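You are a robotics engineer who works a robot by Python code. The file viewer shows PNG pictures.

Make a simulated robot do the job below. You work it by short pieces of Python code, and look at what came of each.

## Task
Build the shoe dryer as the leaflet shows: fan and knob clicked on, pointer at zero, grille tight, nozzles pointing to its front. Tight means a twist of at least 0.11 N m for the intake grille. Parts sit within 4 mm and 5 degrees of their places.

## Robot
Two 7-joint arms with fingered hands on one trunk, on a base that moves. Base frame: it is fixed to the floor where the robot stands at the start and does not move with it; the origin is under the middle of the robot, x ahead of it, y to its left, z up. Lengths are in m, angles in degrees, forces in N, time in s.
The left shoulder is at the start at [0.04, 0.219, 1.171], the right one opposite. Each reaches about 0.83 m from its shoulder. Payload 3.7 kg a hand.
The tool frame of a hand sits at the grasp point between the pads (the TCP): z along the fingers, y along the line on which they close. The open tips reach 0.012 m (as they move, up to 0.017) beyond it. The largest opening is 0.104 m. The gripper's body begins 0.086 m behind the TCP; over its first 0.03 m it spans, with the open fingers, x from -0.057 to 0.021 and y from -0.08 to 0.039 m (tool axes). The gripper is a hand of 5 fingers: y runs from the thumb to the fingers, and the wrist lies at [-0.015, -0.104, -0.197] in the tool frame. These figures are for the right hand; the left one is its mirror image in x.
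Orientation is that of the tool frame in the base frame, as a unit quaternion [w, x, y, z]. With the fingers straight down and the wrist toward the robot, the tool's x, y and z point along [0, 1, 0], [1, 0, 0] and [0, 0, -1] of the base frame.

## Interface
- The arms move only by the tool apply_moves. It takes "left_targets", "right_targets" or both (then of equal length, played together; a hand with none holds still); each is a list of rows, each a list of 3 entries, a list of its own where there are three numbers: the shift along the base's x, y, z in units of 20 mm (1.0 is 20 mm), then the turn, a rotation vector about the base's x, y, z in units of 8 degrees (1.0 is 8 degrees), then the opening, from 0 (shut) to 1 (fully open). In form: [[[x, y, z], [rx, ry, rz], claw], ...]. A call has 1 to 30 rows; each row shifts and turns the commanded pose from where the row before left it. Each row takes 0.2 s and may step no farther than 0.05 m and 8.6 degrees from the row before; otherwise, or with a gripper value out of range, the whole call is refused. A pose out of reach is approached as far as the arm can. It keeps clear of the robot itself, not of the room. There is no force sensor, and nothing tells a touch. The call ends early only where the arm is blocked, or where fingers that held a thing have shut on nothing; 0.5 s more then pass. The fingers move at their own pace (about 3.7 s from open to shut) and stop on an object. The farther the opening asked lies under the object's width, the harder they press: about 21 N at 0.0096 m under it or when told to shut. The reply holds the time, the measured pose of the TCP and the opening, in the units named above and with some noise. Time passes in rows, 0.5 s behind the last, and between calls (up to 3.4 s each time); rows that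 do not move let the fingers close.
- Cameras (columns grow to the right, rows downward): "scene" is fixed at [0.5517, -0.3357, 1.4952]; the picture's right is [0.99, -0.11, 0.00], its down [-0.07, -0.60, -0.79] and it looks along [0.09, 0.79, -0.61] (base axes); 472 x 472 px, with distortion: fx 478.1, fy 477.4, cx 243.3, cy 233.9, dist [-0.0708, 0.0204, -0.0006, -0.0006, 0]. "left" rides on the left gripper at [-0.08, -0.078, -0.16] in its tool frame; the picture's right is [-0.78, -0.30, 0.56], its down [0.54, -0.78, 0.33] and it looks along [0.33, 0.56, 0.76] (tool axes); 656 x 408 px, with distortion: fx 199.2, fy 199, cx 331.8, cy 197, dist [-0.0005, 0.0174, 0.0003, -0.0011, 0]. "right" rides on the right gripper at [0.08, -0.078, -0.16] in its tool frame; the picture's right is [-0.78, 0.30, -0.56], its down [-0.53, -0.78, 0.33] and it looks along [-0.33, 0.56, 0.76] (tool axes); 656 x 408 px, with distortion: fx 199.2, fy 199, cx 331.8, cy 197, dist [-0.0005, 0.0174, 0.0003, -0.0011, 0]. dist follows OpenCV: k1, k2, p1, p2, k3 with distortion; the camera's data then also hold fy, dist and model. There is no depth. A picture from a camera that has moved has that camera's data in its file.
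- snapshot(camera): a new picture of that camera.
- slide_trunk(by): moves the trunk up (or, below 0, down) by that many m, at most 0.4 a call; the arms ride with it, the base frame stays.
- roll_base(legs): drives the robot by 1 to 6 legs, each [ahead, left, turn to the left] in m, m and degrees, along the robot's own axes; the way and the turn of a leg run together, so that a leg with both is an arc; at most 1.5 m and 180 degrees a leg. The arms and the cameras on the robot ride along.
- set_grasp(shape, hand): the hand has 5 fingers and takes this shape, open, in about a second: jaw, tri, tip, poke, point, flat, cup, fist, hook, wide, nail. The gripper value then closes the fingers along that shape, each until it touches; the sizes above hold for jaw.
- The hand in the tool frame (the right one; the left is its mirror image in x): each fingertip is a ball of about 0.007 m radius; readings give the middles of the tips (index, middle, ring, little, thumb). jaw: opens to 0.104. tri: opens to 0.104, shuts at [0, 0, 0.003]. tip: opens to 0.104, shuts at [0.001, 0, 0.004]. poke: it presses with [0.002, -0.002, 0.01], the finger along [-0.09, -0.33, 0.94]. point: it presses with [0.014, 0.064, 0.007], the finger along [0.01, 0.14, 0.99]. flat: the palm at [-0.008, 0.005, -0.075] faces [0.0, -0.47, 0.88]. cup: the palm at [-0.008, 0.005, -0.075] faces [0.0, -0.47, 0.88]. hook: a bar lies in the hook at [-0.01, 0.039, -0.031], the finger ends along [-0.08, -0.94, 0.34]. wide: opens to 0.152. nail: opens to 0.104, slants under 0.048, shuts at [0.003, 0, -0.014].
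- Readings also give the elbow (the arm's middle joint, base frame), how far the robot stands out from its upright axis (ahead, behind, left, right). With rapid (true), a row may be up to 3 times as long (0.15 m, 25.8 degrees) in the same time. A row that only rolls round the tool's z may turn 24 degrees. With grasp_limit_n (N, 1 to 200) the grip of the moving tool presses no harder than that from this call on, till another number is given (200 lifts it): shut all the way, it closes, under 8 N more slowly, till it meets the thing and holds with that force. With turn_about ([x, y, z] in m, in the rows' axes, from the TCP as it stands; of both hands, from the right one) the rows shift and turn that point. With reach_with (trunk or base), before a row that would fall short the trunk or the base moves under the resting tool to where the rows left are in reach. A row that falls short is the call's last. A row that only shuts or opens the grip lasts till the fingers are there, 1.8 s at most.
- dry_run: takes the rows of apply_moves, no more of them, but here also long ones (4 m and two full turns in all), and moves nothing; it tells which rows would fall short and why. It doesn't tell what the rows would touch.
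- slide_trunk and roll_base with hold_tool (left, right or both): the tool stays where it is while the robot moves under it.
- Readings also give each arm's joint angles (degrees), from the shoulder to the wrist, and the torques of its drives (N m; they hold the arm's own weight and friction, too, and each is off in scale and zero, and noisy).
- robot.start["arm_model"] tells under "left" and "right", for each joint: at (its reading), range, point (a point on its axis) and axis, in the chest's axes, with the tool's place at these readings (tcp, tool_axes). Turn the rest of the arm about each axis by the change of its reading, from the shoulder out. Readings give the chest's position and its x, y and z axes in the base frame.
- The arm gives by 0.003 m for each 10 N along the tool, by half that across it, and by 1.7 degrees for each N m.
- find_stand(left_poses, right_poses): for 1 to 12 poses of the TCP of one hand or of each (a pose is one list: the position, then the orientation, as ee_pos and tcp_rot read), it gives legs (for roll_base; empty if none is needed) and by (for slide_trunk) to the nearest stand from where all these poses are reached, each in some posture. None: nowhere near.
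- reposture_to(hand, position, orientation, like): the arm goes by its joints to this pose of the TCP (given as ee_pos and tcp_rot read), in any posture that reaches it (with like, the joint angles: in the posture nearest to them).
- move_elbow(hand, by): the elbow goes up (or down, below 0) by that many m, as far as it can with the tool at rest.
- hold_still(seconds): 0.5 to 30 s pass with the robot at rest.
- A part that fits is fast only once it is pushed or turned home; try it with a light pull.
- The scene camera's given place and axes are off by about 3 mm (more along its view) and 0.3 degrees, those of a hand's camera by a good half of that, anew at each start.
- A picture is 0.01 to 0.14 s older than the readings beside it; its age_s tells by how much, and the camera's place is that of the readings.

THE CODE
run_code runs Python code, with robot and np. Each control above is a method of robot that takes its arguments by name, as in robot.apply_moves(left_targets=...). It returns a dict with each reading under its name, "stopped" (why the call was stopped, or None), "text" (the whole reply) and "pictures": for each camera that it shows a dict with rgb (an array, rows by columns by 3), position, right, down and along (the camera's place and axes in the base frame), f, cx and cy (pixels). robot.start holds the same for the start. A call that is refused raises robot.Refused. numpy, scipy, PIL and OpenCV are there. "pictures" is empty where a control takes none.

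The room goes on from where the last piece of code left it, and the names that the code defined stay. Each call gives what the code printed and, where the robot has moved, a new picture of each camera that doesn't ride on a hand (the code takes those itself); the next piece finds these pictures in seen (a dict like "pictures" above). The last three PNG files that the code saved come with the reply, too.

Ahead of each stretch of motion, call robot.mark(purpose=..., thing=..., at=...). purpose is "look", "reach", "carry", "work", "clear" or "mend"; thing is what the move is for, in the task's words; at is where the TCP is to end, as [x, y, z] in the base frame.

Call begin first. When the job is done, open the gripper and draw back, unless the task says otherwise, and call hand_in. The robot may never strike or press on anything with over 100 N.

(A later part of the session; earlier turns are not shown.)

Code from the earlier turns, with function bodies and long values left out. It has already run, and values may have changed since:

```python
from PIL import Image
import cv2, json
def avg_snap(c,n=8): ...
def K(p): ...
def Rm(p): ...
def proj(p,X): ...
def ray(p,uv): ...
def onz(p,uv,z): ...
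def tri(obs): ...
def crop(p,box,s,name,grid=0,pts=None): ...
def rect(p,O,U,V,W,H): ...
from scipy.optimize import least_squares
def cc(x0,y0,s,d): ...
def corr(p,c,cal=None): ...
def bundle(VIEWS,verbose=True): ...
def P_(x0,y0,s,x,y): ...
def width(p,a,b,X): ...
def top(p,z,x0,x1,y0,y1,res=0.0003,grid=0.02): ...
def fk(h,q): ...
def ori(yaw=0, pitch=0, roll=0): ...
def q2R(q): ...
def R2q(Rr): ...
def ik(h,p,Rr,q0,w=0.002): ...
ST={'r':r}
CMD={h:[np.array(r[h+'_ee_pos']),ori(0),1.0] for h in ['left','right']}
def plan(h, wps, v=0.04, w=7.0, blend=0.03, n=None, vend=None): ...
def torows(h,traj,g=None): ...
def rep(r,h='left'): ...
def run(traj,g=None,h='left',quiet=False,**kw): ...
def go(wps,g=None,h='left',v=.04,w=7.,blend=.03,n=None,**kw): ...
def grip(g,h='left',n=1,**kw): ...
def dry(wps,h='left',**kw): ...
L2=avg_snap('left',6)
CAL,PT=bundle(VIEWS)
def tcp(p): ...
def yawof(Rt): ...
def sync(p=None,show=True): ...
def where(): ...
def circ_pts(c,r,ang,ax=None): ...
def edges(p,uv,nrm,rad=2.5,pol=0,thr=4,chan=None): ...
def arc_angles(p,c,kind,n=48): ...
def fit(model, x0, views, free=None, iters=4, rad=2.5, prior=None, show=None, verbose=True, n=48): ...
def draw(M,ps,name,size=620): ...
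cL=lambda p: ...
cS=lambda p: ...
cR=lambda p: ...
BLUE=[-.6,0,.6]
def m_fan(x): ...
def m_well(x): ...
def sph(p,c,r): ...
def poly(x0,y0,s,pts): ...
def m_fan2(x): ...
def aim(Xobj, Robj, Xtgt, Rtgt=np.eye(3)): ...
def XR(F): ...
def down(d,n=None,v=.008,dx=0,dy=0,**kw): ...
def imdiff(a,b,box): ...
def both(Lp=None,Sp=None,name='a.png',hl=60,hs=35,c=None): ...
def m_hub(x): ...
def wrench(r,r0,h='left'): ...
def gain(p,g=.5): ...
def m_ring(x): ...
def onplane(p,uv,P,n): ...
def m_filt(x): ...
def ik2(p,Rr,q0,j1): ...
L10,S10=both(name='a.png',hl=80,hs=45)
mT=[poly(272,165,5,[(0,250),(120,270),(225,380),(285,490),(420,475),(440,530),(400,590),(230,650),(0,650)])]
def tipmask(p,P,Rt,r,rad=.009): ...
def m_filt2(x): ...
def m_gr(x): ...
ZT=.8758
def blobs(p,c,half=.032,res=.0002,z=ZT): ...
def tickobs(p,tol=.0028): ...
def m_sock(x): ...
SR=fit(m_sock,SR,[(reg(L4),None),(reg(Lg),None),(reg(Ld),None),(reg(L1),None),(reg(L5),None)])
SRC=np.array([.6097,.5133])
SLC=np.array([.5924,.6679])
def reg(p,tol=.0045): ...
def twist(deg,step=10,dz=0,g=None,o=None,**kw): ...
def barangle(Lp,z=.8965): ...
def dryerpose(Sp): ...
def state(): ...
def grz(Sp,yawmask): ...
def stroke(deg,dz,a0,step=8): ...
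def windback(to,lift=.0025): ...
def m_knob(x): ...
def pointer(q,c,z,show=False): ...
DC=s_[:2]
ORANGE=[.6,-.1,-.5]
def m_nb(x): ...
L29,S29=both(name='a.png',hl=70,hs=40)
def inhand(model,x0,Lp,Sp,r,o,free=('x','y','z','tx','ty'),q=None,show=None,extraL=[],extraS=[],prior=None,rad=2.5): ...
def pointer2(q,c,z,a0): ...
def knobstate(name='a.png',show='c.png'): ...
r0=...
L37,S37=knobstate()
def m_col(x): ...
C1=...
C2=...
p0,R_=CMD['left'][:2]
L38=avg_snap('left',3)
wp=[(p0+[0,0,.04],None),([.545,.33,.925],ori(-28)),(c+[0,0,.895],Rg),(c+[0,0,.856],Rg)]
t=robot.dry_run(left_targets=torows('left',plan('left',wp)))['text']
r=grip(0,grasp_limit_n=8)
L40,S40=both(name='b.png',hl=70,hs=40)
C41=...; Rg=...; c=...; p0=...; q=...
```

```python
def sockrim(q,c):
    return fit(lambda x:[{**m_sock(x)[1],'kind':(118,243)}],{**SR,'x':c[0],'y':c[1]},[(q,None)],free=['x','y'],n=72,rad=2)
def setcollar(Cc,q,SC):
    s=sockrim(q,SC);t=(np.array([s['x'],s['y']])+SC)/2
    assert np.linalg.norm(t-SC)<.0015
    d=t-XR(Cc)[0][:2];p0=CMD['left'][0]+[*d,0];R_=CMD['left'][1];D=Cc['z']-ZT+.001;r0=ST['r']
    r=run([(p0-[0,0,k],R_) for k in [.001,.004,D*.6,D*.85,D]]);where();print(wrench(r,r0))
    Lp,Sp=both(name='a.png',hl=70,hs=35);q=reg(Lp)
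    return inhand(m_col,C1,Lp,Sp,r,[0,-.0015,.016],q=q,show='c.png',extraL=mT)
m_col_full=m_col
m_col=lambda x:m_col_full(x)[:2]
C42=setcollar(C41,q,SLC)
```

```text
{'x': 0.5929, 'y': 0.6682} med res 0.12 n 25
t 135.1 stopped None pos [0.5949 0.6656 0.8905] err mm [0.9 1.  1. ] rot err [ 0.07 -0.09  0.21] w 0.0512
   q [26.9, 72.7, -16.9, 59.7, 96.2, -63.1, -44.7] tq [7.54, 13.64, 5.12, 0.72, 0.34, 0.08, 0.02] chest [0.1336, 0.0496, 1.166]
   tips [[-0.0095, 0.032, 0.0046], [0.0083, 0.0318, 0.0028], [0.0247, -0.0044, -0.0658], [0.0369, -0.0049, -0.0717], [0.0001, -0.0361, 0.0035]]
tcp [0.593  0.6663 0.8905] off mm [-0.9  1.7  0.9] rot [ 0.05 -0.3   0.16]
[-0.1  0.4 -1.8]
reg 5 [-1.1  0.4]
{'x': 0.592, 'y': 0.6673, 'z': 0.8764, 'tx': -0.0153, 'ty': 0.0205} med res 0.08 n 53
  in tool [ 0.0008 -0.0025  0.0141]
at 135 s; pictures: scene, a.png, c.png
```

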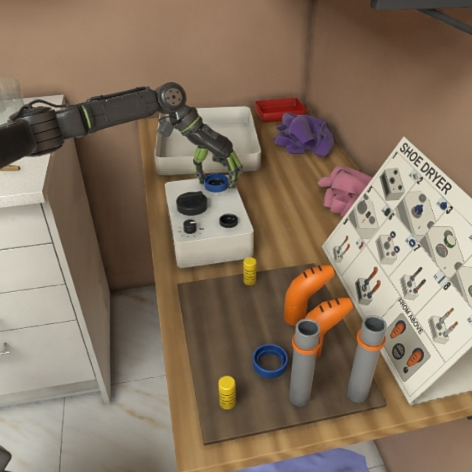

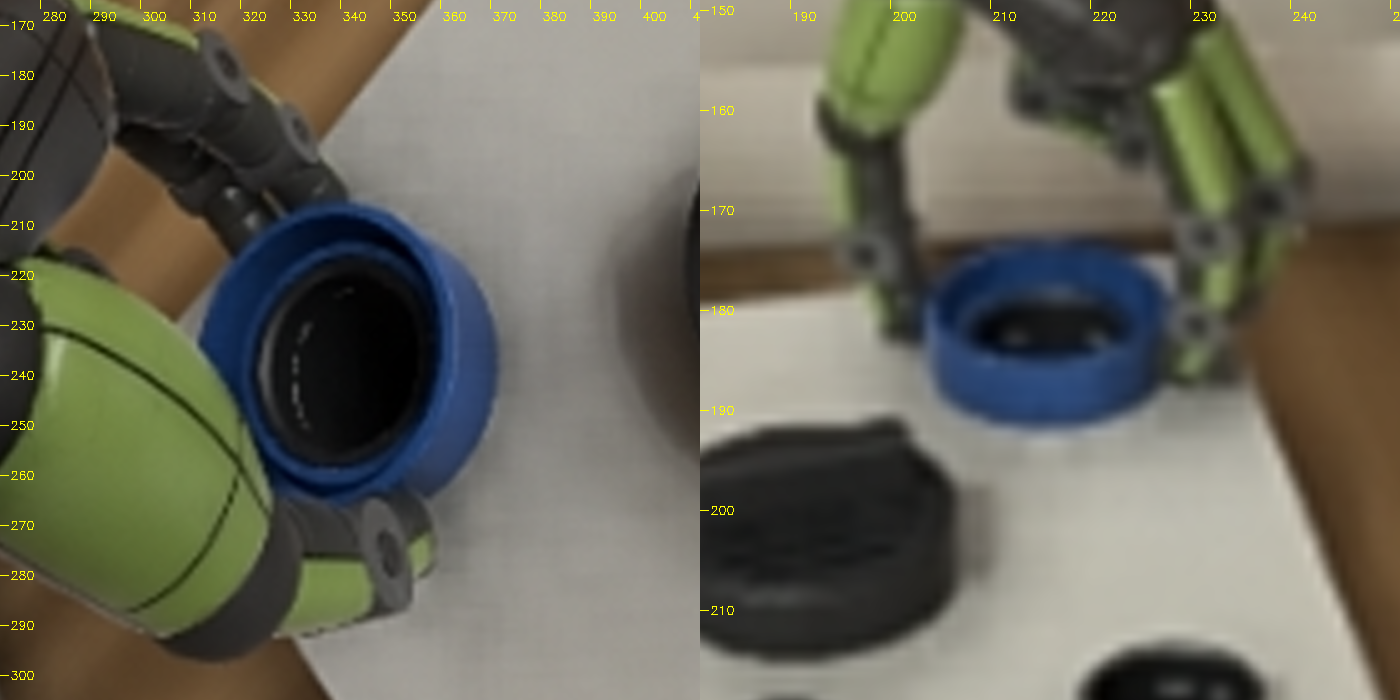

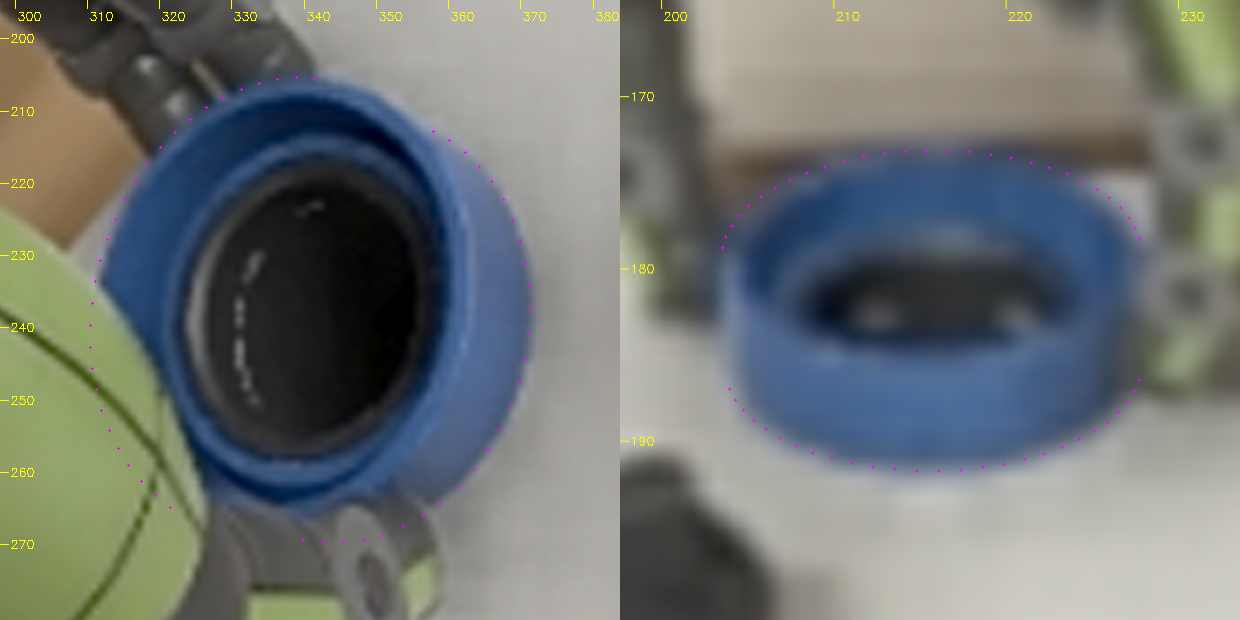

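```python
robot.mark(purpose='clear',thing='collar',at=[.594,.665,.94])
grip(.68)
robot.mark(purpose='reach',thing='collar',at=[C2['x']+.001,C2['y']-.001,.824])
p0=CMD['left'][0];Rg=ori(-30);c=np.array([C2['x'],C2['y']-.001,0])+Rg@np.array([0,.0015,0])
go([(p0+[0,0,.06],None),([.615,.35,.965],ori(-27)),(c+[0,0,.945],Rg),(c+[0,0,.875],Rg)]);where()
L43,S43=both(name='a.png',hl=90,hs=50)
C43=fit(m_col,C2,[(cL(L43),mT)],free=['x','y'],rad=3)
fit(m_col,{**C1,'x':SLC[0],'y':SLC[1]-.0005,'z':ZT},[(cS(S43),None)],free=['x','z'])
crop(L43,(0,0,656,408),2,'b.png',50,pts=proj(cL(L43),np.array(list(PT.values()))))
```

```text
t 136.4 stopped None pos [0.5939 0.6652 0.8885] err mm [-0.1  0.6 -1. ] rot err [ 0.07 -0.09  0.21] w 0.0711
   q [26.9, 72.7, -17.0, 59.7, 96.2, -63.1, -44.7] tq [8.11, 13.09, 5.94, 0.98, 0.55, 0.29, 0.06] chest [0.1337, 0.0498, 1.166]
   tips [[-0.009, 0.0428, 0.0044], [0.0091, 0.0422, 0.0041], [0.025, -0.0046, -0.0584], [0.037, -0.008, -0.0639], [-0.0002, -0.0442, 0.0027]]
t 141.1 stopped None pos [0.6541 0.1773 0.8749] err mm [ 1.1  1.6 -0.1] rot err [ 0.02 -0.26 -0.1 ] w 0.0711
   q [44.9, 35.9, -46.2, 103.9, 45.7, -73.4, 18.1] tq [12.48, 1.84, 5.82, 2.22, -0.14, 0.62, 0.08] chest [0.1335, 0.048, 1.167]
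   tips [[-0.009, 0.0428, 0.0044], [0.0091, 0.0422, 0.0041], [0.0241, -0.0069, -0.0542], [0.0357, -0.0079, -0.062], [-0.0002, -0.0442, 0.0027]]
tcp [0.6529 0.1787 0.8769] off mm [-0.1  3.   1.9] rot [ 0.08 -0.24 -0.06]
{'x': 0.6518, 'y': 0.1789} med res 0.17 n 40
{'x': 0.5917, 'z': 0.8766} med res 0.20 n 44
at 141 s; pictures: scene, a.png, b.png
```

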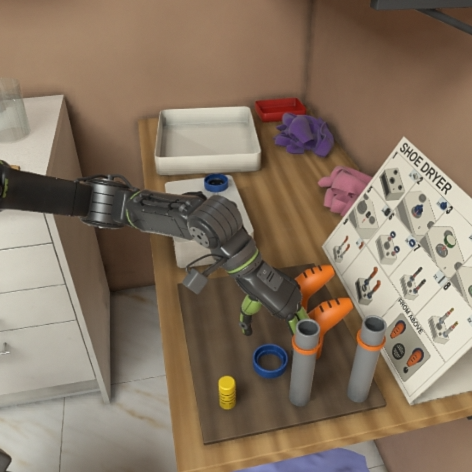

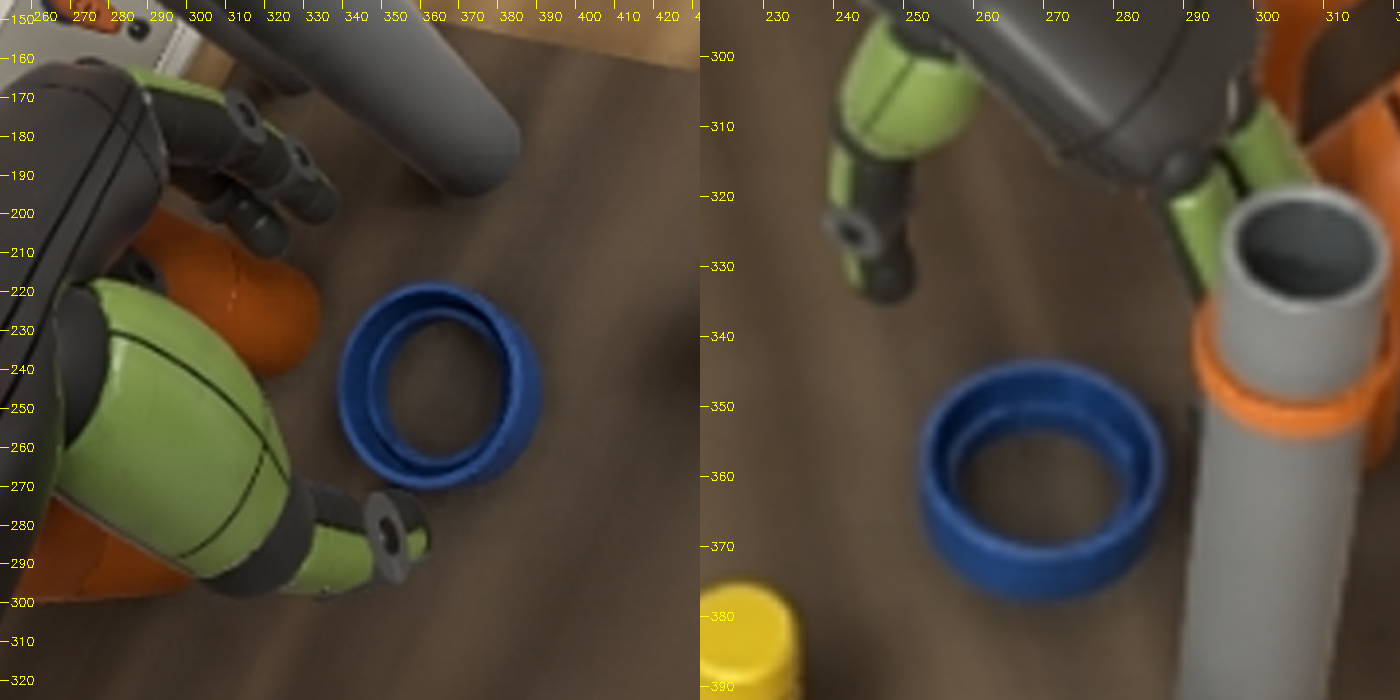

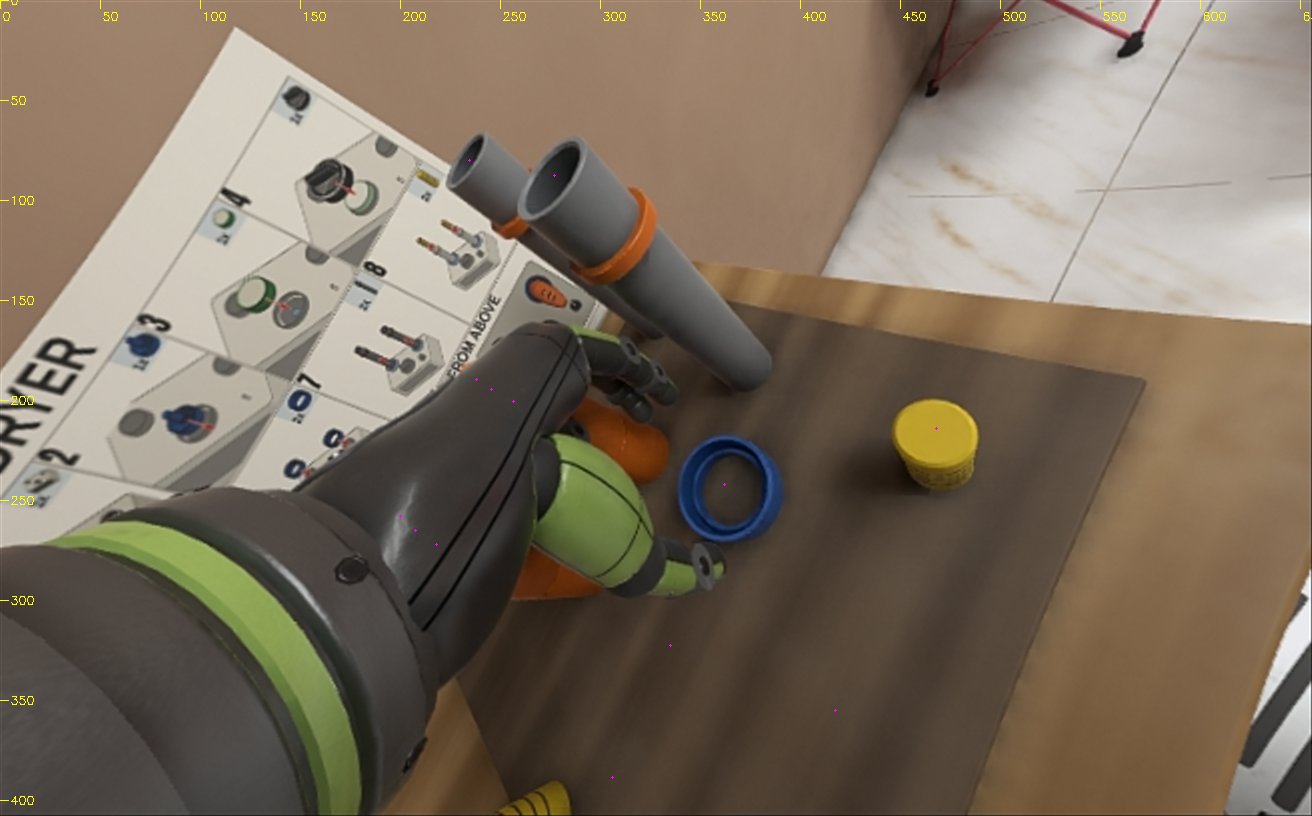

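```python
go([(CMD['left'][0]+[0,-.0004,-.051],None)],v=.025);where()
L44a=avg_snap('left',3)
r=grip(0,grasp_limit_n=8)
L44,S44=both(name='b.png',hl=70,hs=40)
if .045<r['left_gripper_width']<.062:
    robot.mark(purpose='carry',thing='collar',at=[.611,.511,.890])
    Rg=ori(-25);c=np.array([*SRC,.903])+Rg@np.array([-.001,.0015,0])+[.0005,-.001,0];p0=CMD['left'][0]
    go([(p0+[-.004,.002,.075],None),([.615,.33,.935],None),(c+[0,-.01,.03],Rg),(c,Rg)],v=.04);where()
    L45,S45=both(name='a.png',hl=70,hs=35)
    q=reg(L45)
    C45=inhand(m_col_full,C1,L45,S45,ST['r'],[0,-.002,.0155],q=q,show='c.png',extraL=mT)
    sockrim(q,SRC)
```

```text
t 142.2 stopped None pos [0.6518 0.1768 0.824 ] err mm [-1.2  1.5  0. ] rot err [ 0.06 -0.1  -0.1 ] w 0.0711
   q [40.1, 35.1, -47.9, 100.3, 41.9, -66.7, 16.8] tq [12.38, 1.43, 5.91, 3.42, -0.11, 0.6, 0.07] chest [0.1334, 0.048, 1.167]
   tips [[-0.009, 0.0428, 0.0044], [0.0091, 0.0422, 0.0041], [0.0241, -0.0069, -0.0542], [0.0357, -0.0079, -0.062], [-0.0002, -0.0442, 0.0027]]
tcp [0.6523 0.1763 0.8254] off mm [-0.7  1.   1.4] rot [ 0.08 -0.2  -0.03]
t 143.7 stopped None pos [0.6519 0.1769 0.8245] err mm [-1.1  1.6  0.5] rot err [ 0.02 -0.26 -0.1 ] w 0.0522
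   q [40.1, 35.2, -47.9, 100.4, 41.9, -66.7, 16.8] tq [11.93, 1.69, 4.9, 3.0, -0.19, 0.52, 0.05] chest [0.1334, 0.048, 1.167]
   tips [[-0.0077, 0.033, 0.0042], [0.0086, 0.0331, 0.0035], [0.0244, -0.007, -0.0602], [0.0357, -0.0078, -0.0658], [0.0001, -0.0335, 0.0031]]
t 147.3 stopped None pos [0.6117 0.513  0.9034] err mm [0.6 2.2 0.4] rot err [0.04 0.16 0.09] w 0.0514
   q [26.2, 75.0, -24.3, 88.1, 90.8, -57.9, -24.4] tq [8.5, 10.66, 6.97, 0.13, 0.24, 0.39, 0.1] chest [0.1341, 0.0489, 1.1676]
   tips [[-0.0095, 0.0332, 0.0046], [0.0086, 0.0331, 0.0035], [0.024, -0.004, -0.0654], [0.0373, -0.0052, -0.071], [0.0001, -0.0335, 0.0031]]
tcp [0.6117 0.5131 0.9042] off mm [0.6 2.4 1.2] rot [ 0.08 -0.    0.15]
reg 9 [ 0.5 -1.4]
{'x': 0.6109, 'y': 0.515, 'z': 0.8877, 'tx': 0.0202, 'ty': -0.0028} med res 0.12 n 81
  in tool [ 0.0002 -0.0005  0.0164]
{'x': 0.6096, 'y': 0.5135} med res 0.05 n 25
at 147 s; pictures: scene, b.png, a.png, c.png
```

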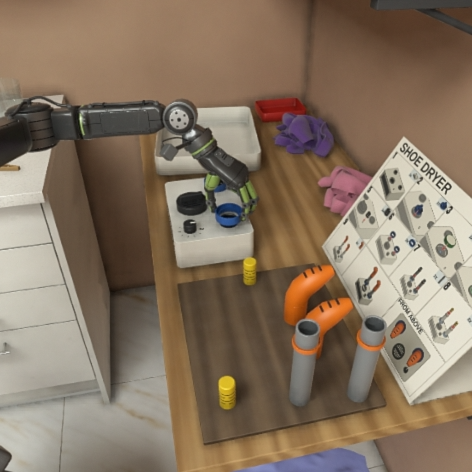

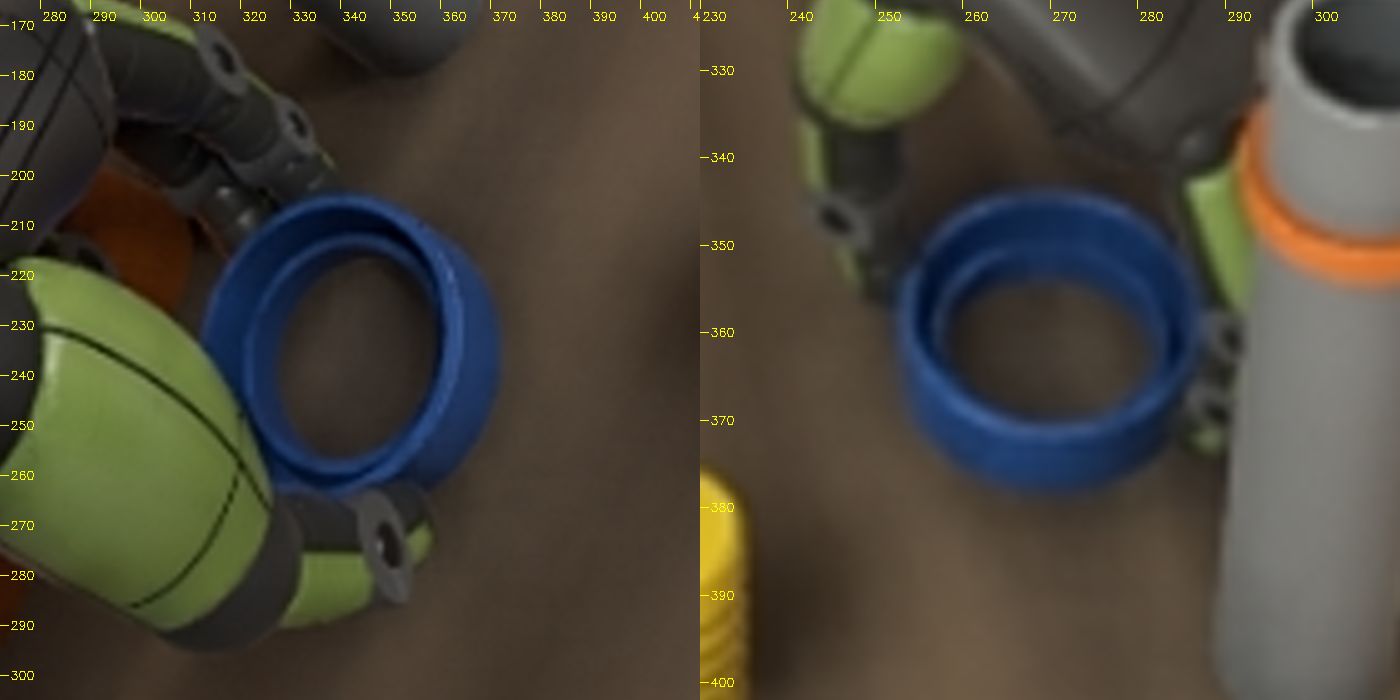

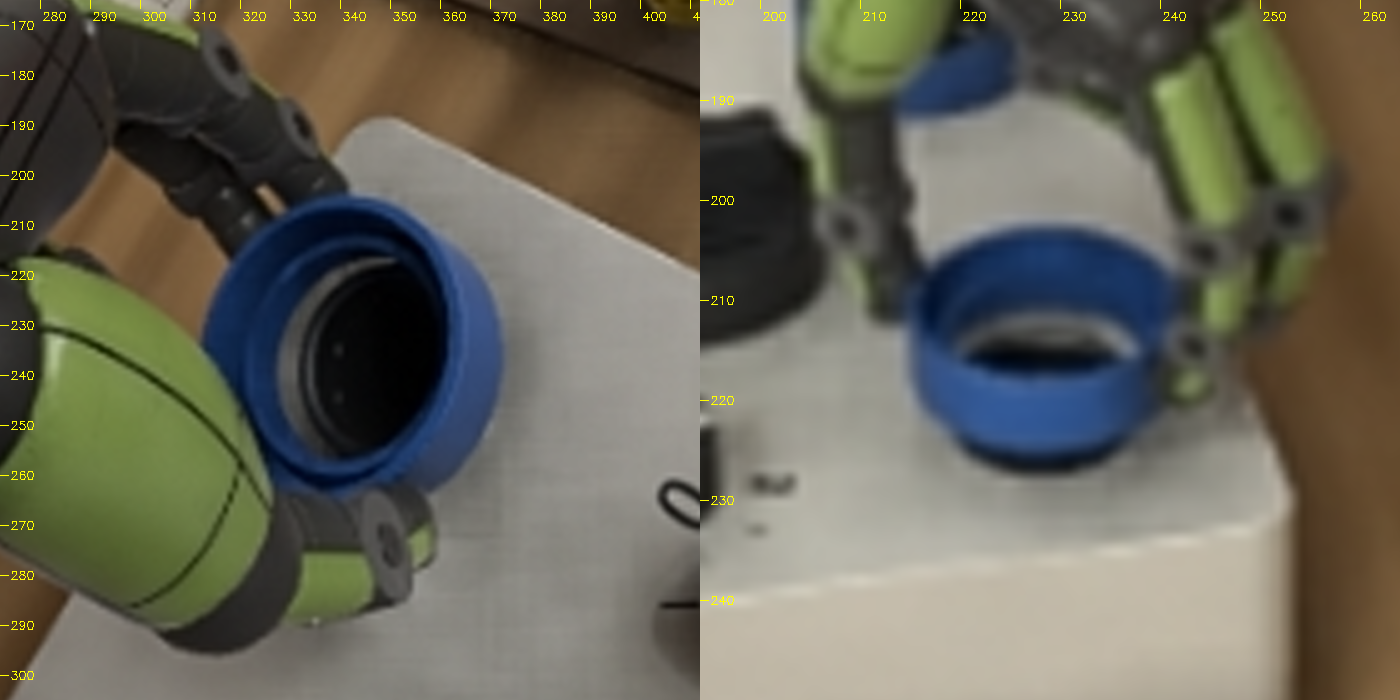

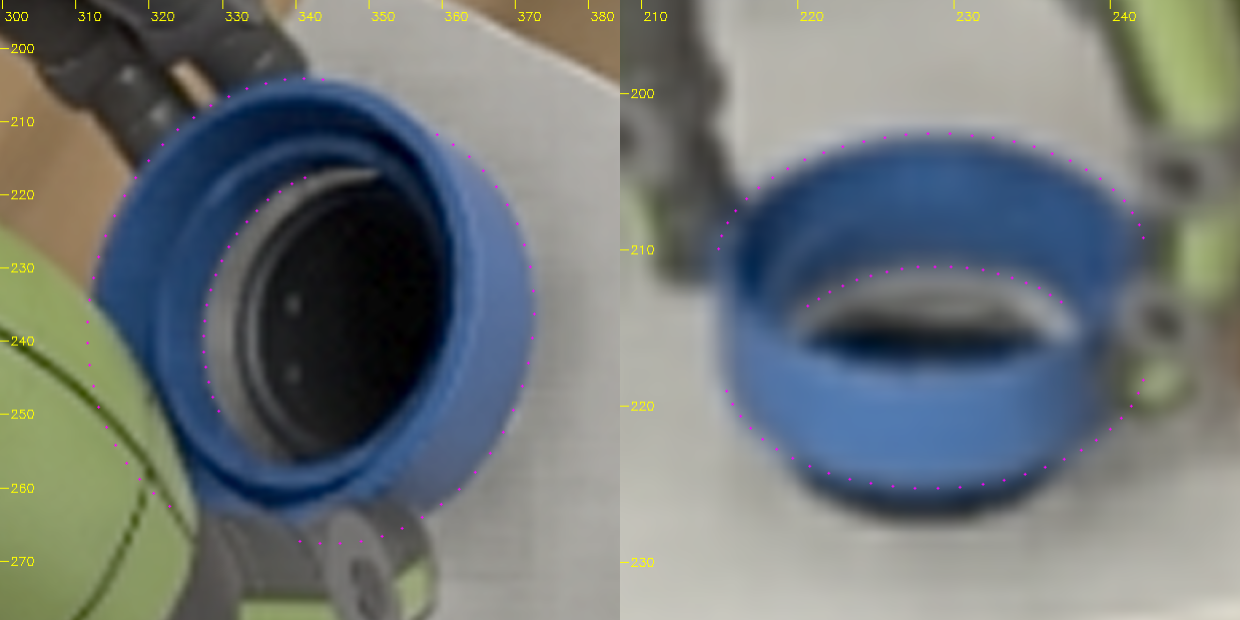

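```python
C46=setcollar(C45,q,SRC)
pointer2(q,DC,.8955,6)
def m_tube(x):
    c,ax=XR(x);e=ax[:,2]   # origin at the top
    return [dict(c=c,r=x['ri'],kind='all',pol=1,ax=ax),
            dict(c=c-e*x['d1'],r=x['r'],kind='near',chan=ORANGE,pol=1,ax=ax),
            dict(c=c-e*x['d2'],r=x['rr'],kind='near',chan=ORANGE,pol=-1,ax=ax),
            dict(c=c-e*x['L'],r=x['rb'],kind='near',ax=ax,thr=3)]
T1=fit(m_tube,dict(x=.6889,y=.1062,z=.9785,ri=.014,r=.017,rr=.0205,d1=.026,d2=.032,L=.169,rb=.017),[(cL(L43),None),(cL(L29),None),(cS(S45),None),(cL(L44),None)],iters=7,rad=3.5,show='b.png')
T2=fit(m_tube,{**T1,'x':.786,'y':.1024},[(cL(L10),None),(cL(L29),None),(cS(S45),None)],free=['x','y'],iters=7,rad=3)
```

```text
{'x': 0.6096, 'y': 0.5135} med res 0.05 n 25
t 148.6 stopped None pos [0.61   0.5105 0.8906] err mm [0.1 1.3 0.5] rot err [ 0.16 -0.04  0.09] w 0.0512
   q [24.6, 74.7, -24.6, 88.2, 90.5, -56.0, -24.7] tq [7.04, 10.17, 5.88, 0.91, 0.6, 0.3, 0.08] chest [0.1341, 0.0491, 1.1676]
   tips [[-0.0095, 0.0332, 0.0046], [0.0086, 0.0331, 0.0035], [0.024, -0.004, -0.0654], [0.0373, -0.0052, -0.071], [0.0001, -0.0335, 0.0031]]
tcp [0.6094 0.5121 0.8908] off mm [-0.5  2.9  0.7] rot [0.18 0.12 0.19]
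[ 0.1 -2.  -1.9]
reg 8 [-0.6 -0.3]
{'x': 0.6091, 'y': 0.5127, 'z': 0.8758, 'tx': -0.0073, 'ty': 0.0079} med res 0.12 n 51
  in tool [-0.0001 -0.001   0.015 ]
pointer axis 7.3, from centre 8.1
{'x': 0.6894, 'y': 0.1066, 'z': 0.9785, 'ri': 0.0135, 'r': 0.0174, 'rr': 0.02, 'd1': 0.027, 'd2': 0.0341, 'L': 0.1683, 'rb': 0.017} med res 0.25 n 354
{'x': 0.7855, 'y': 0.1015} med res 0.24 n 306
at 149 s; pictures: scene, a.png, c.png, b.png
```

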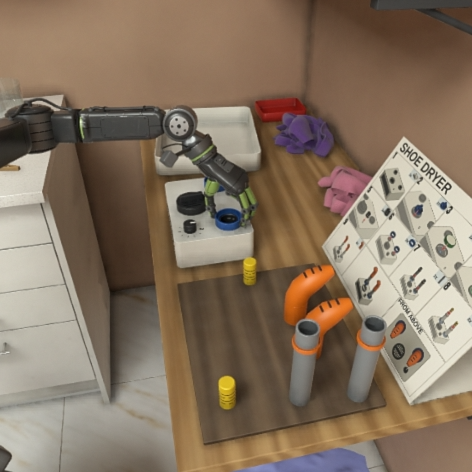

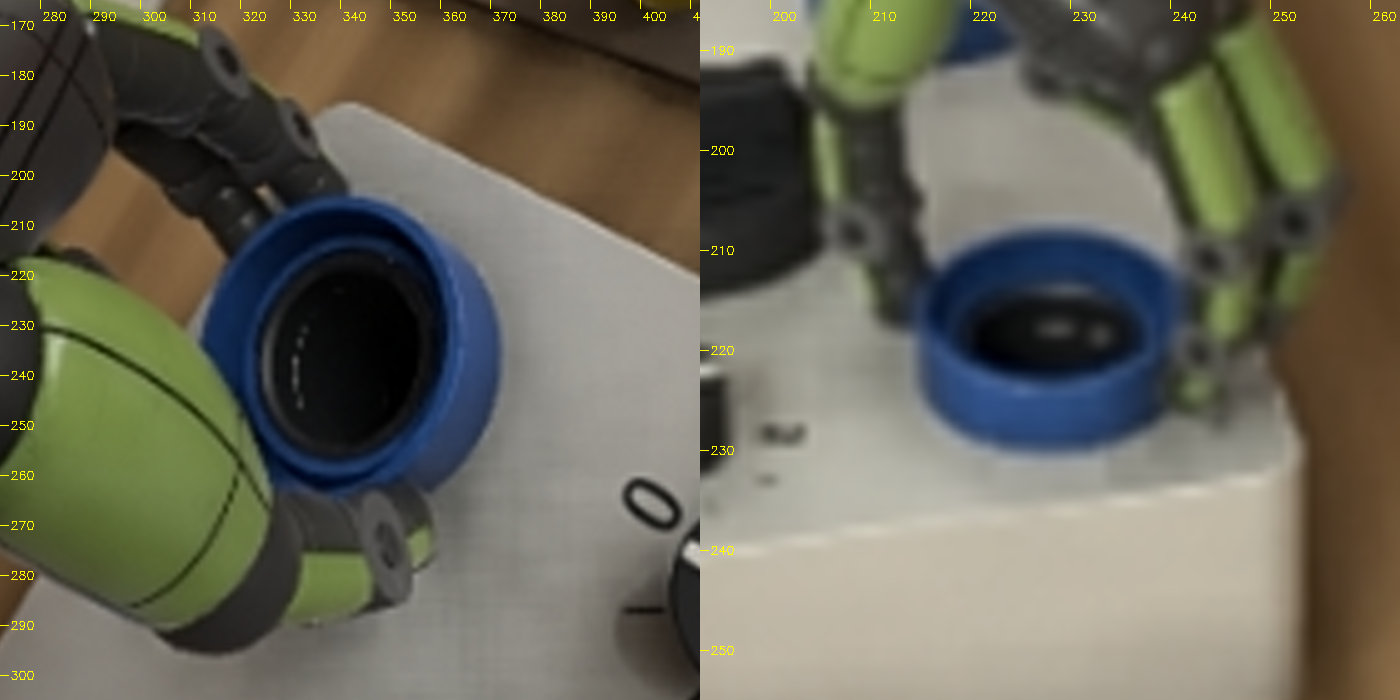

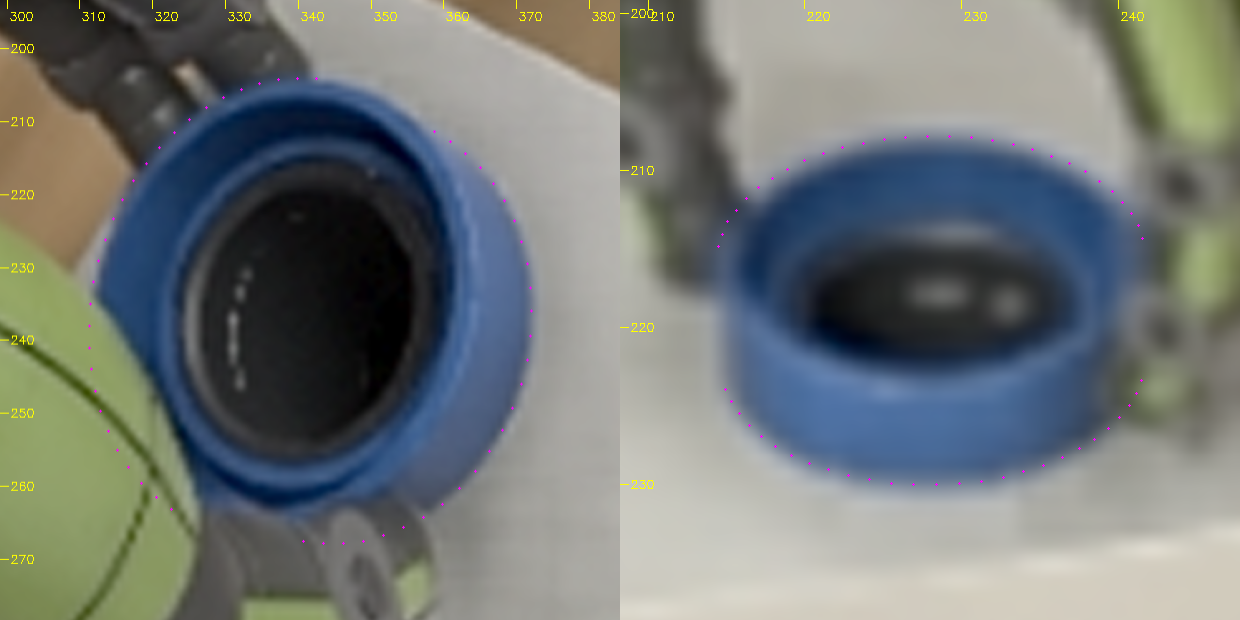

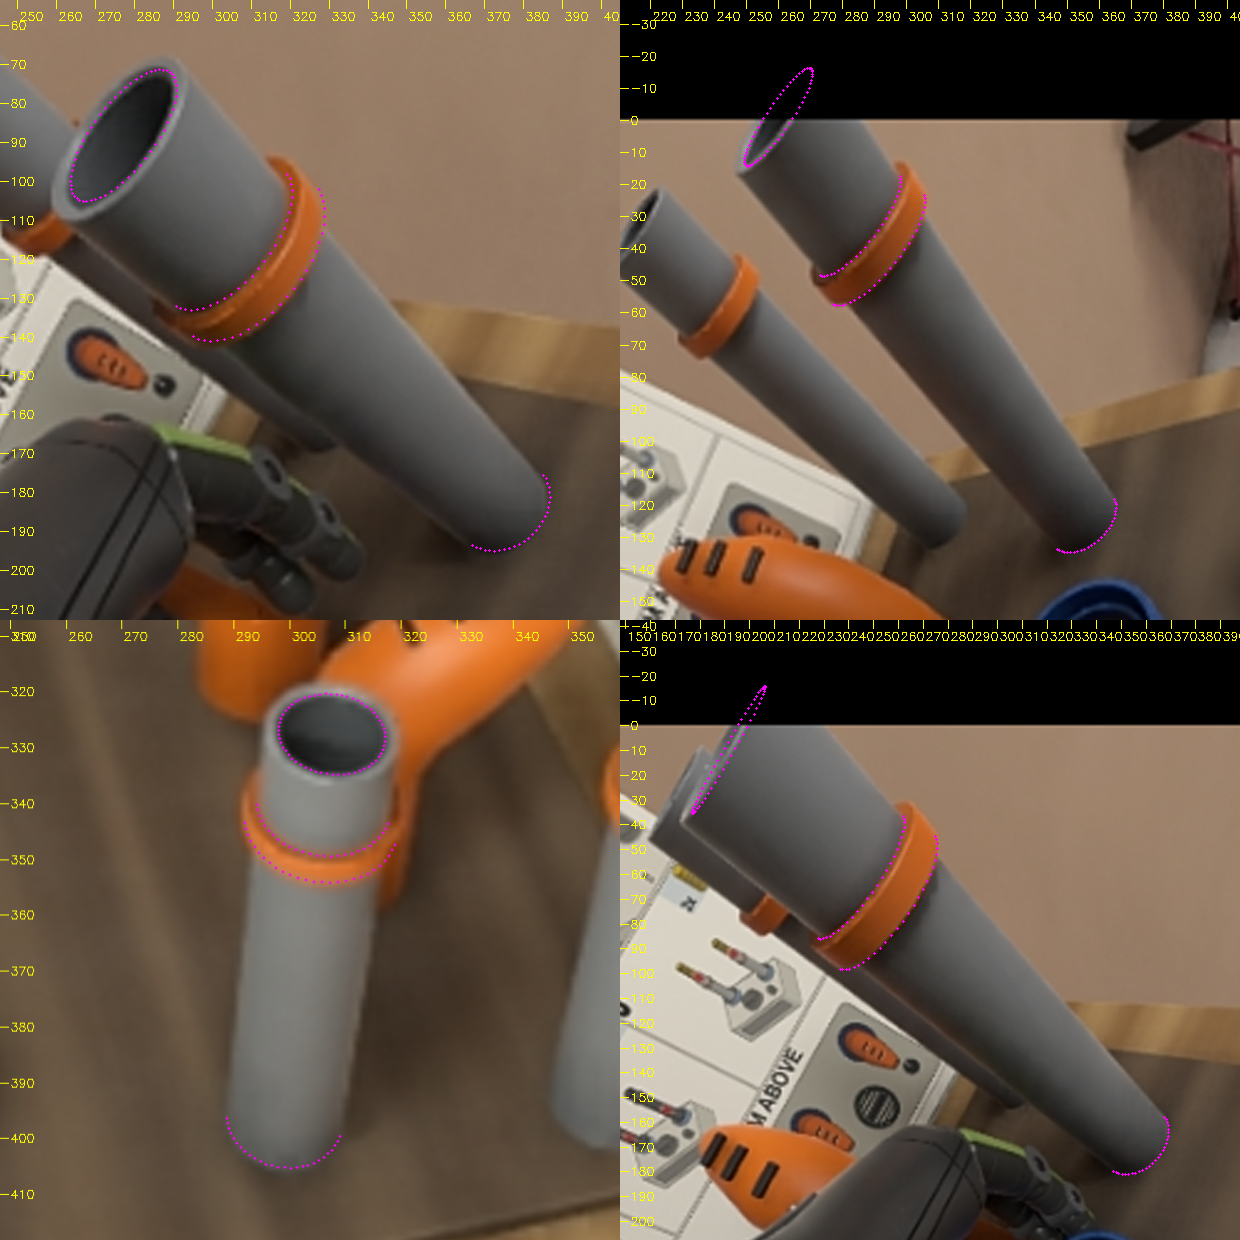

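```python
def arcs(p,C,n):
    c=np.array(C['c']);ax=C.get('ax');ax=np.eye(3) if ax is None else ax
    d=ax.T@(p['position']-c);a0=np.arctan2(d[1],d[0]);kind=C['kind']
    if kind=='sil':
        b=np.arccos(min(1,C['r']/np.hypot(d[0],d[1])));return np.array([a0-b,a0+b])
    a=np.linspace(-np.pi,np.pi,n,endpoint=False)
    if kind=='near': a=a[abs(a)<1.4]
    elif kind=='far': a=a[abs(a)>1.65]
    elif kind!='all': a=np.radians(np.arange(kind[0],kind[1],360/n))
    return a+a0
def fit(model,x0,views,free=None,iters=4,rad=2.5,prior=None,show=None,verbose=True,n=48):
    x=dict(x0);free=free or list(x0)
    for it in range(iters):
        obs=[]
        for vi,(p,mask) in enumerate(views):
            for ci,C in enumerate(model(x)):
                if 'views' in C and vi not in C['views']: continue
                a=arcs(p,C,n);X=circ_pts(C['c'],C['r'],a,C.get('ax'));uv=proj(p,X)
                tg=(proj(p,X+C['ax'][:,2]*.001) if C['kind']=='sil' else proj(p,circ_pts(C['c'],C['r'],a+.01,C.get('ax'))))-uv
                nr=np.c_[tg[:,1],-tg[:,0]];nr/=np.linalg.norm(nr,axis=1)[:,None]
                nr*=np.sign(((uv-proj(p,C['c']))*nr).sum(1))[:,None]
                e,ok=edges(p,uv,nr,rad if it<iters-2 else min(rad,1.25),C.get('pol',0),C.get('thr',4),C.get('chan'))
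                if mask: ok&=~np.array([any(cv2.pointPolygonTest(np.array(m,np.float32),(float(u),float(v)),False)>=0 for m in mask) for u,v in uv])
                if ok.any(): obs.append((vi,ci,a[ok],e[ok],nr[ok]))
        def f(v):
            y={**x,**dict(zip(free,v))};M=model(y)
            r=[((proj(views[vi][0],circ_pts(M[ci]['c'],M[ci]['r'],a,M[ci].get('ax')))-e)*nr).sum(1) for vi,ci,a,e,nr in obs]
            if prior: r.append(np.array([(y[k]-x0[k])/s*.3 for k,s in prior.items()]))
            return np.concatenate(r)
        s=least_squares(f,[x[k] for k in free],loss='soft_l1',f_scale=.3,x_scale=.001,max_nfev=25)
        x.update(zip(free,s.x))
    if verbose: print({k:round(float(x[k]),4) for k in free},'med res %.2f n %d'%(np.median(abs(s.fun)),len(s.fun)))
    if show: draw(model(x),[v[0] for v in views],show)
    return x
def draw(M,ps,name,size=700):
    ims=[]
    for p in ps:
        pts=np.vstack([proj(p,circ_pts(C['c'],C['r'],arcs(p,C,60),C.get('ax'))) for C in M])
        c=(pts.min(0)+pts.max(0))/2;h=(pts.max(0)-pts.min(0)).max()*.62+3
        ims.append(cv2.resize(crop(p,(c[0]-h,c[1]-h,c[0]+h,c[1]+h),size/(2*h),None,10,pts=pts),(size,size)))
    if len(ims)>2:
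        if len(ims)%2: ims.append(ims[0]*0)
        out=np.vstack([np.hstack(ims[i:i+2]) for i in range(0,len(ims),2)])
    else: out=np.hstack(ims)
    Image.fromarray(out).save(name)
def m_tube2(x):
    c,ax=XR(x)
    return m_tube(x)+[dict(c=c-ax[:,2]*d,r=x['rb'],kind='sil',ax=ax,thr=5) for d in np.arange(.07,.165,.008)]
robot.mark(purpose='clear',thing='collar',at=[.61,.509,.94])
grip(.68)
robot.mark(purpose='reach',thing='tube',at=[.690,.1063,.967])
p0=CMD['left'][0];Rg=ori(-15);c=np.array([T1['x'],T1['y']-.002,0])+Rg@np.array([0,.0008,0])
wp=[(p0+[0,0,.06],None),([.65,.28,1.015],ori(-19)),(c+[0,0,1.03],Rg),(c+[0,0,1.0],Rg)]
t=robot.dry_run(left_targets=torows('left',plan('left',wp)))['text'];print(t)
if t.startswith('every'):
    go(wp,g=[.68,.68,.68,.46]);P,Rt=where()
    L47,S47=both(name='a.png',hl=70,hs=50)
    T47=fit(m_tube2,T1,[(cL(L47),mT+tipmask(cL(L47),P,Rt,ST['r']))],free=['x','y','z'],rad=3,show='c.png',prior=dict(z=.001))
```

```text
t 149.9 stopped None pos [0.6112 0.5098 0.8901] err mm [1.3 0.6 0. ] rot err [0.04 0.16 0.09] w 0.0704
   q [24.7, 74.5, -24.7, 88.2, 90.3, -56.0, -24.6] tq [8.43, 11.01, 6.31, 0.4, 0.34, 0.46, 0.04] chest [0.1341, 0.0489, 1.1676]
   tips [[-0.009, 0.0419, 0.0036], [0.0096, 0.0431, 0.0045], [0.0248, -0.0073, -0.057], [0.0361, -0.0086, -0.064], [-0.0004, -0.0445, 0.003]]
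every row is in reach
left fingertips at the last pose, as now bent (base frame): [[0.728, 0.085, 0.995], [0.734, 0.102, 0.995], [0.689, 0.131, 1.056], [0.69, 0.142, 1.063], [0.647, 0.116, 0.996]]
t 154.0 stopped None pos [0.6916 0.1045 1.0003] err mm [1.5 0.1 0.3] rot err [ 0.09  0.07 -0.27] w 0.0474
   q [66.8, 21.1, -51.7, 96.2, 42.6, -92.3, 39.2] tq [14.77, -1.16, 5.42, 1.44, -0.31, 0.37, 0.04] chest [0.1346, 0.0485, 1.1675]
   tips [[-0.0089, 0.0314, 0.0046], [0.0094, 0.0308, 0.0044], [0.0245, -0.0072, -0.0561], [0.0364, -0.0091, -0.0627], [0.0003, -0.0324, 0.0028]]
tcp [0.6905 0.1054 1.0011] off mm [0.4 1.  1.1] rot [ 0.16  0.01 -0.19]
{'x': 0.6893, 'y': 0.1063, 'z': 0.977} med res 0.21 n 135
at 154 s; pictures: scene, a.png, c.png
```

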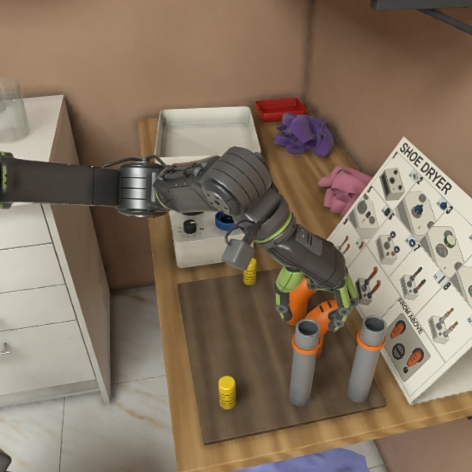

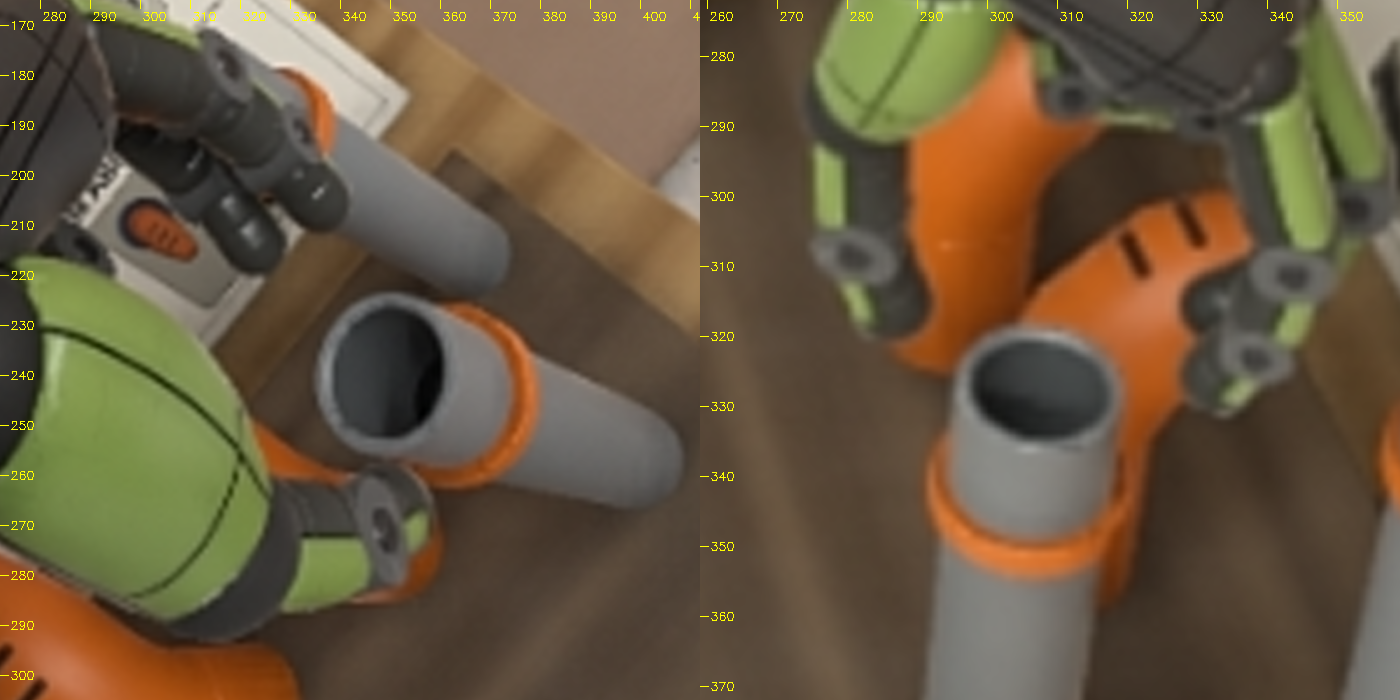

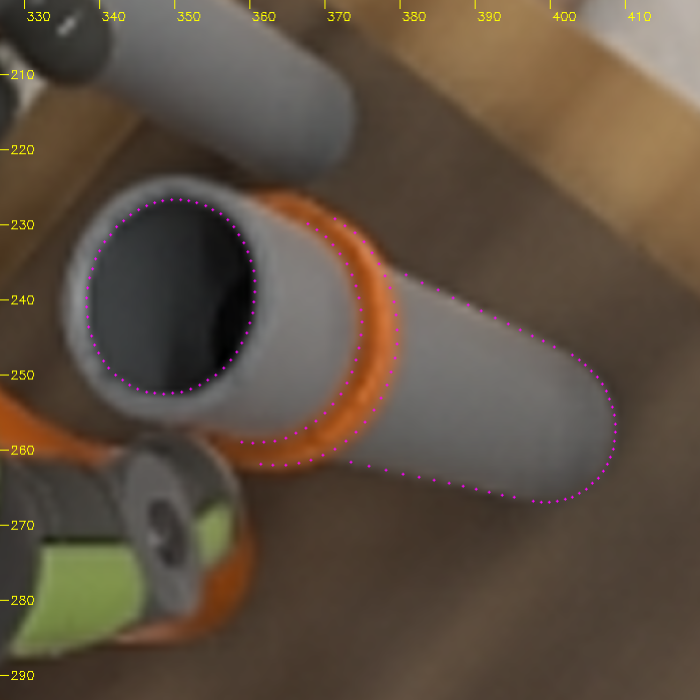

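```python
go([(CMD['left'][0]+[-.0004,.0006,-.034],None)],v=.02);where()
r=grip(0,grasp_limit_n=12)
L48,S48=both(name='b.png',hl=70,hs=60)
T48=inhand(m_tube2,T1,L48,S48,r,[0,-.0007,-.0105],extraL=mT,rad=3.5)
def tubebottom(T):
    c,ax=XR(T);return c-ax[:,2]*T['L'],ax
print(tubebottom(T48)[0])
if .02<r['left_gripper_width']<.036:
    robot.mark(purpose='carry',thing='tube',at=[.593,.667,1.01])
    c=np.array([*SLC,1.058])+Rg@np.array([0,.0008,0])+[.0005,-.0015,0];p0=CMD['left'][0]
    go([(p0+[-.003,0,.045],None),([.635,.20,1.055],None),([.60,.45,1.088],None),(c+[0,0,.027],None),(c,None)],v=.035);where()
    L49,S49=both(name='a.png',hl=70,hs=55,c=CMD['left'][0]-[0,0,.08])
```

```text
t 155.2 stopped None pos [0.6895 0.1064 0.9653] err mm [-0.2  1.4 -0.7] rot err [ 0.16 -0.02 -0.27] w 0.0474
   q [62.8, 22.0, -53.1, 96.8, 39.8, -88.7, 39.6] tq [14.99, -0.87, 5.41, 2.22, -0.37, 0.4, 0.05] chest [0.1345, 0.0485, 1.1675]
   tips [[-0.0089, 0.0314, 0.0046], [0.0094, 0.0308, 0.0044], [0.0245, -0.0072, -0.0561], [0.0364, -0.0091, -0.0627], [0.0003, -0.0324, 0.0028]]
tcp [0.6891 0.1063 0.966 ] off mm [-0.6  1.3  0. ] rot [ 0.08  0.03 -0.25]
t 156.9 stopped None pos [0.6895 0.1063 0.9653] err mm [-0.2  1.3 -0.7] rot err [ 0.09  0.07 -0.27] w 0.0263
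   q [62.8, 22.0, -53.1, 96.8, 39.9, -88.7, 39.6] tq [15.4, -1.03, 5.56, 1.52, -0.44, 0.4, 0.04] chest [0.1346, 0.0485, 1.1675]
   tips [[-0.0094, 0.0194, 0.0045], [0.009, 0.0198, 0.0044], [0.0252, -0.0073, -0.0611], [0.0364, -0.008, -0.0672], [-0.0002, -0.0209, 0.0029]]
{'x': 0.6895, 'y': 0.1064, 'z': 0.9782, 'tx': 0.0012, 'ty': 0.0031} med res 0.15 n 220
  in tool [ 0.0003  0.0003 -0.0121]
[0.689  0.1066 0.8099]
t 162.1 stopped None pos [0.5947 0.6663 1.0573] err mm [ 1.   0.1 -0.7] rot err [ 0.02  0.16 -0.27] w 0.026
   q [57.5, 71.6, -16.9, 58.4, 80.7, -89.6, -37.5] tq [8.78, 7.53, 4.46, 2.31, 0.54, 0.46, 0.19] chest [0.1332, 0.0513, 1.1665]
   tips [[-0.0094, 0.0194, 0.0045], [0.009, 0.0198, 0.0044], [0.0248, -0.0037, -0.0661], [0.0368, -0.0062, -0.0711], [-0.0002, -0.0209, 0.0029]]
tcp [0.5923 0.6666 1.0585] off mm [-1.3  0.4  0.5] rot [ 0.06  0.02 -0.24]
at 162 s; pictures: scene, b.png, a.png
```

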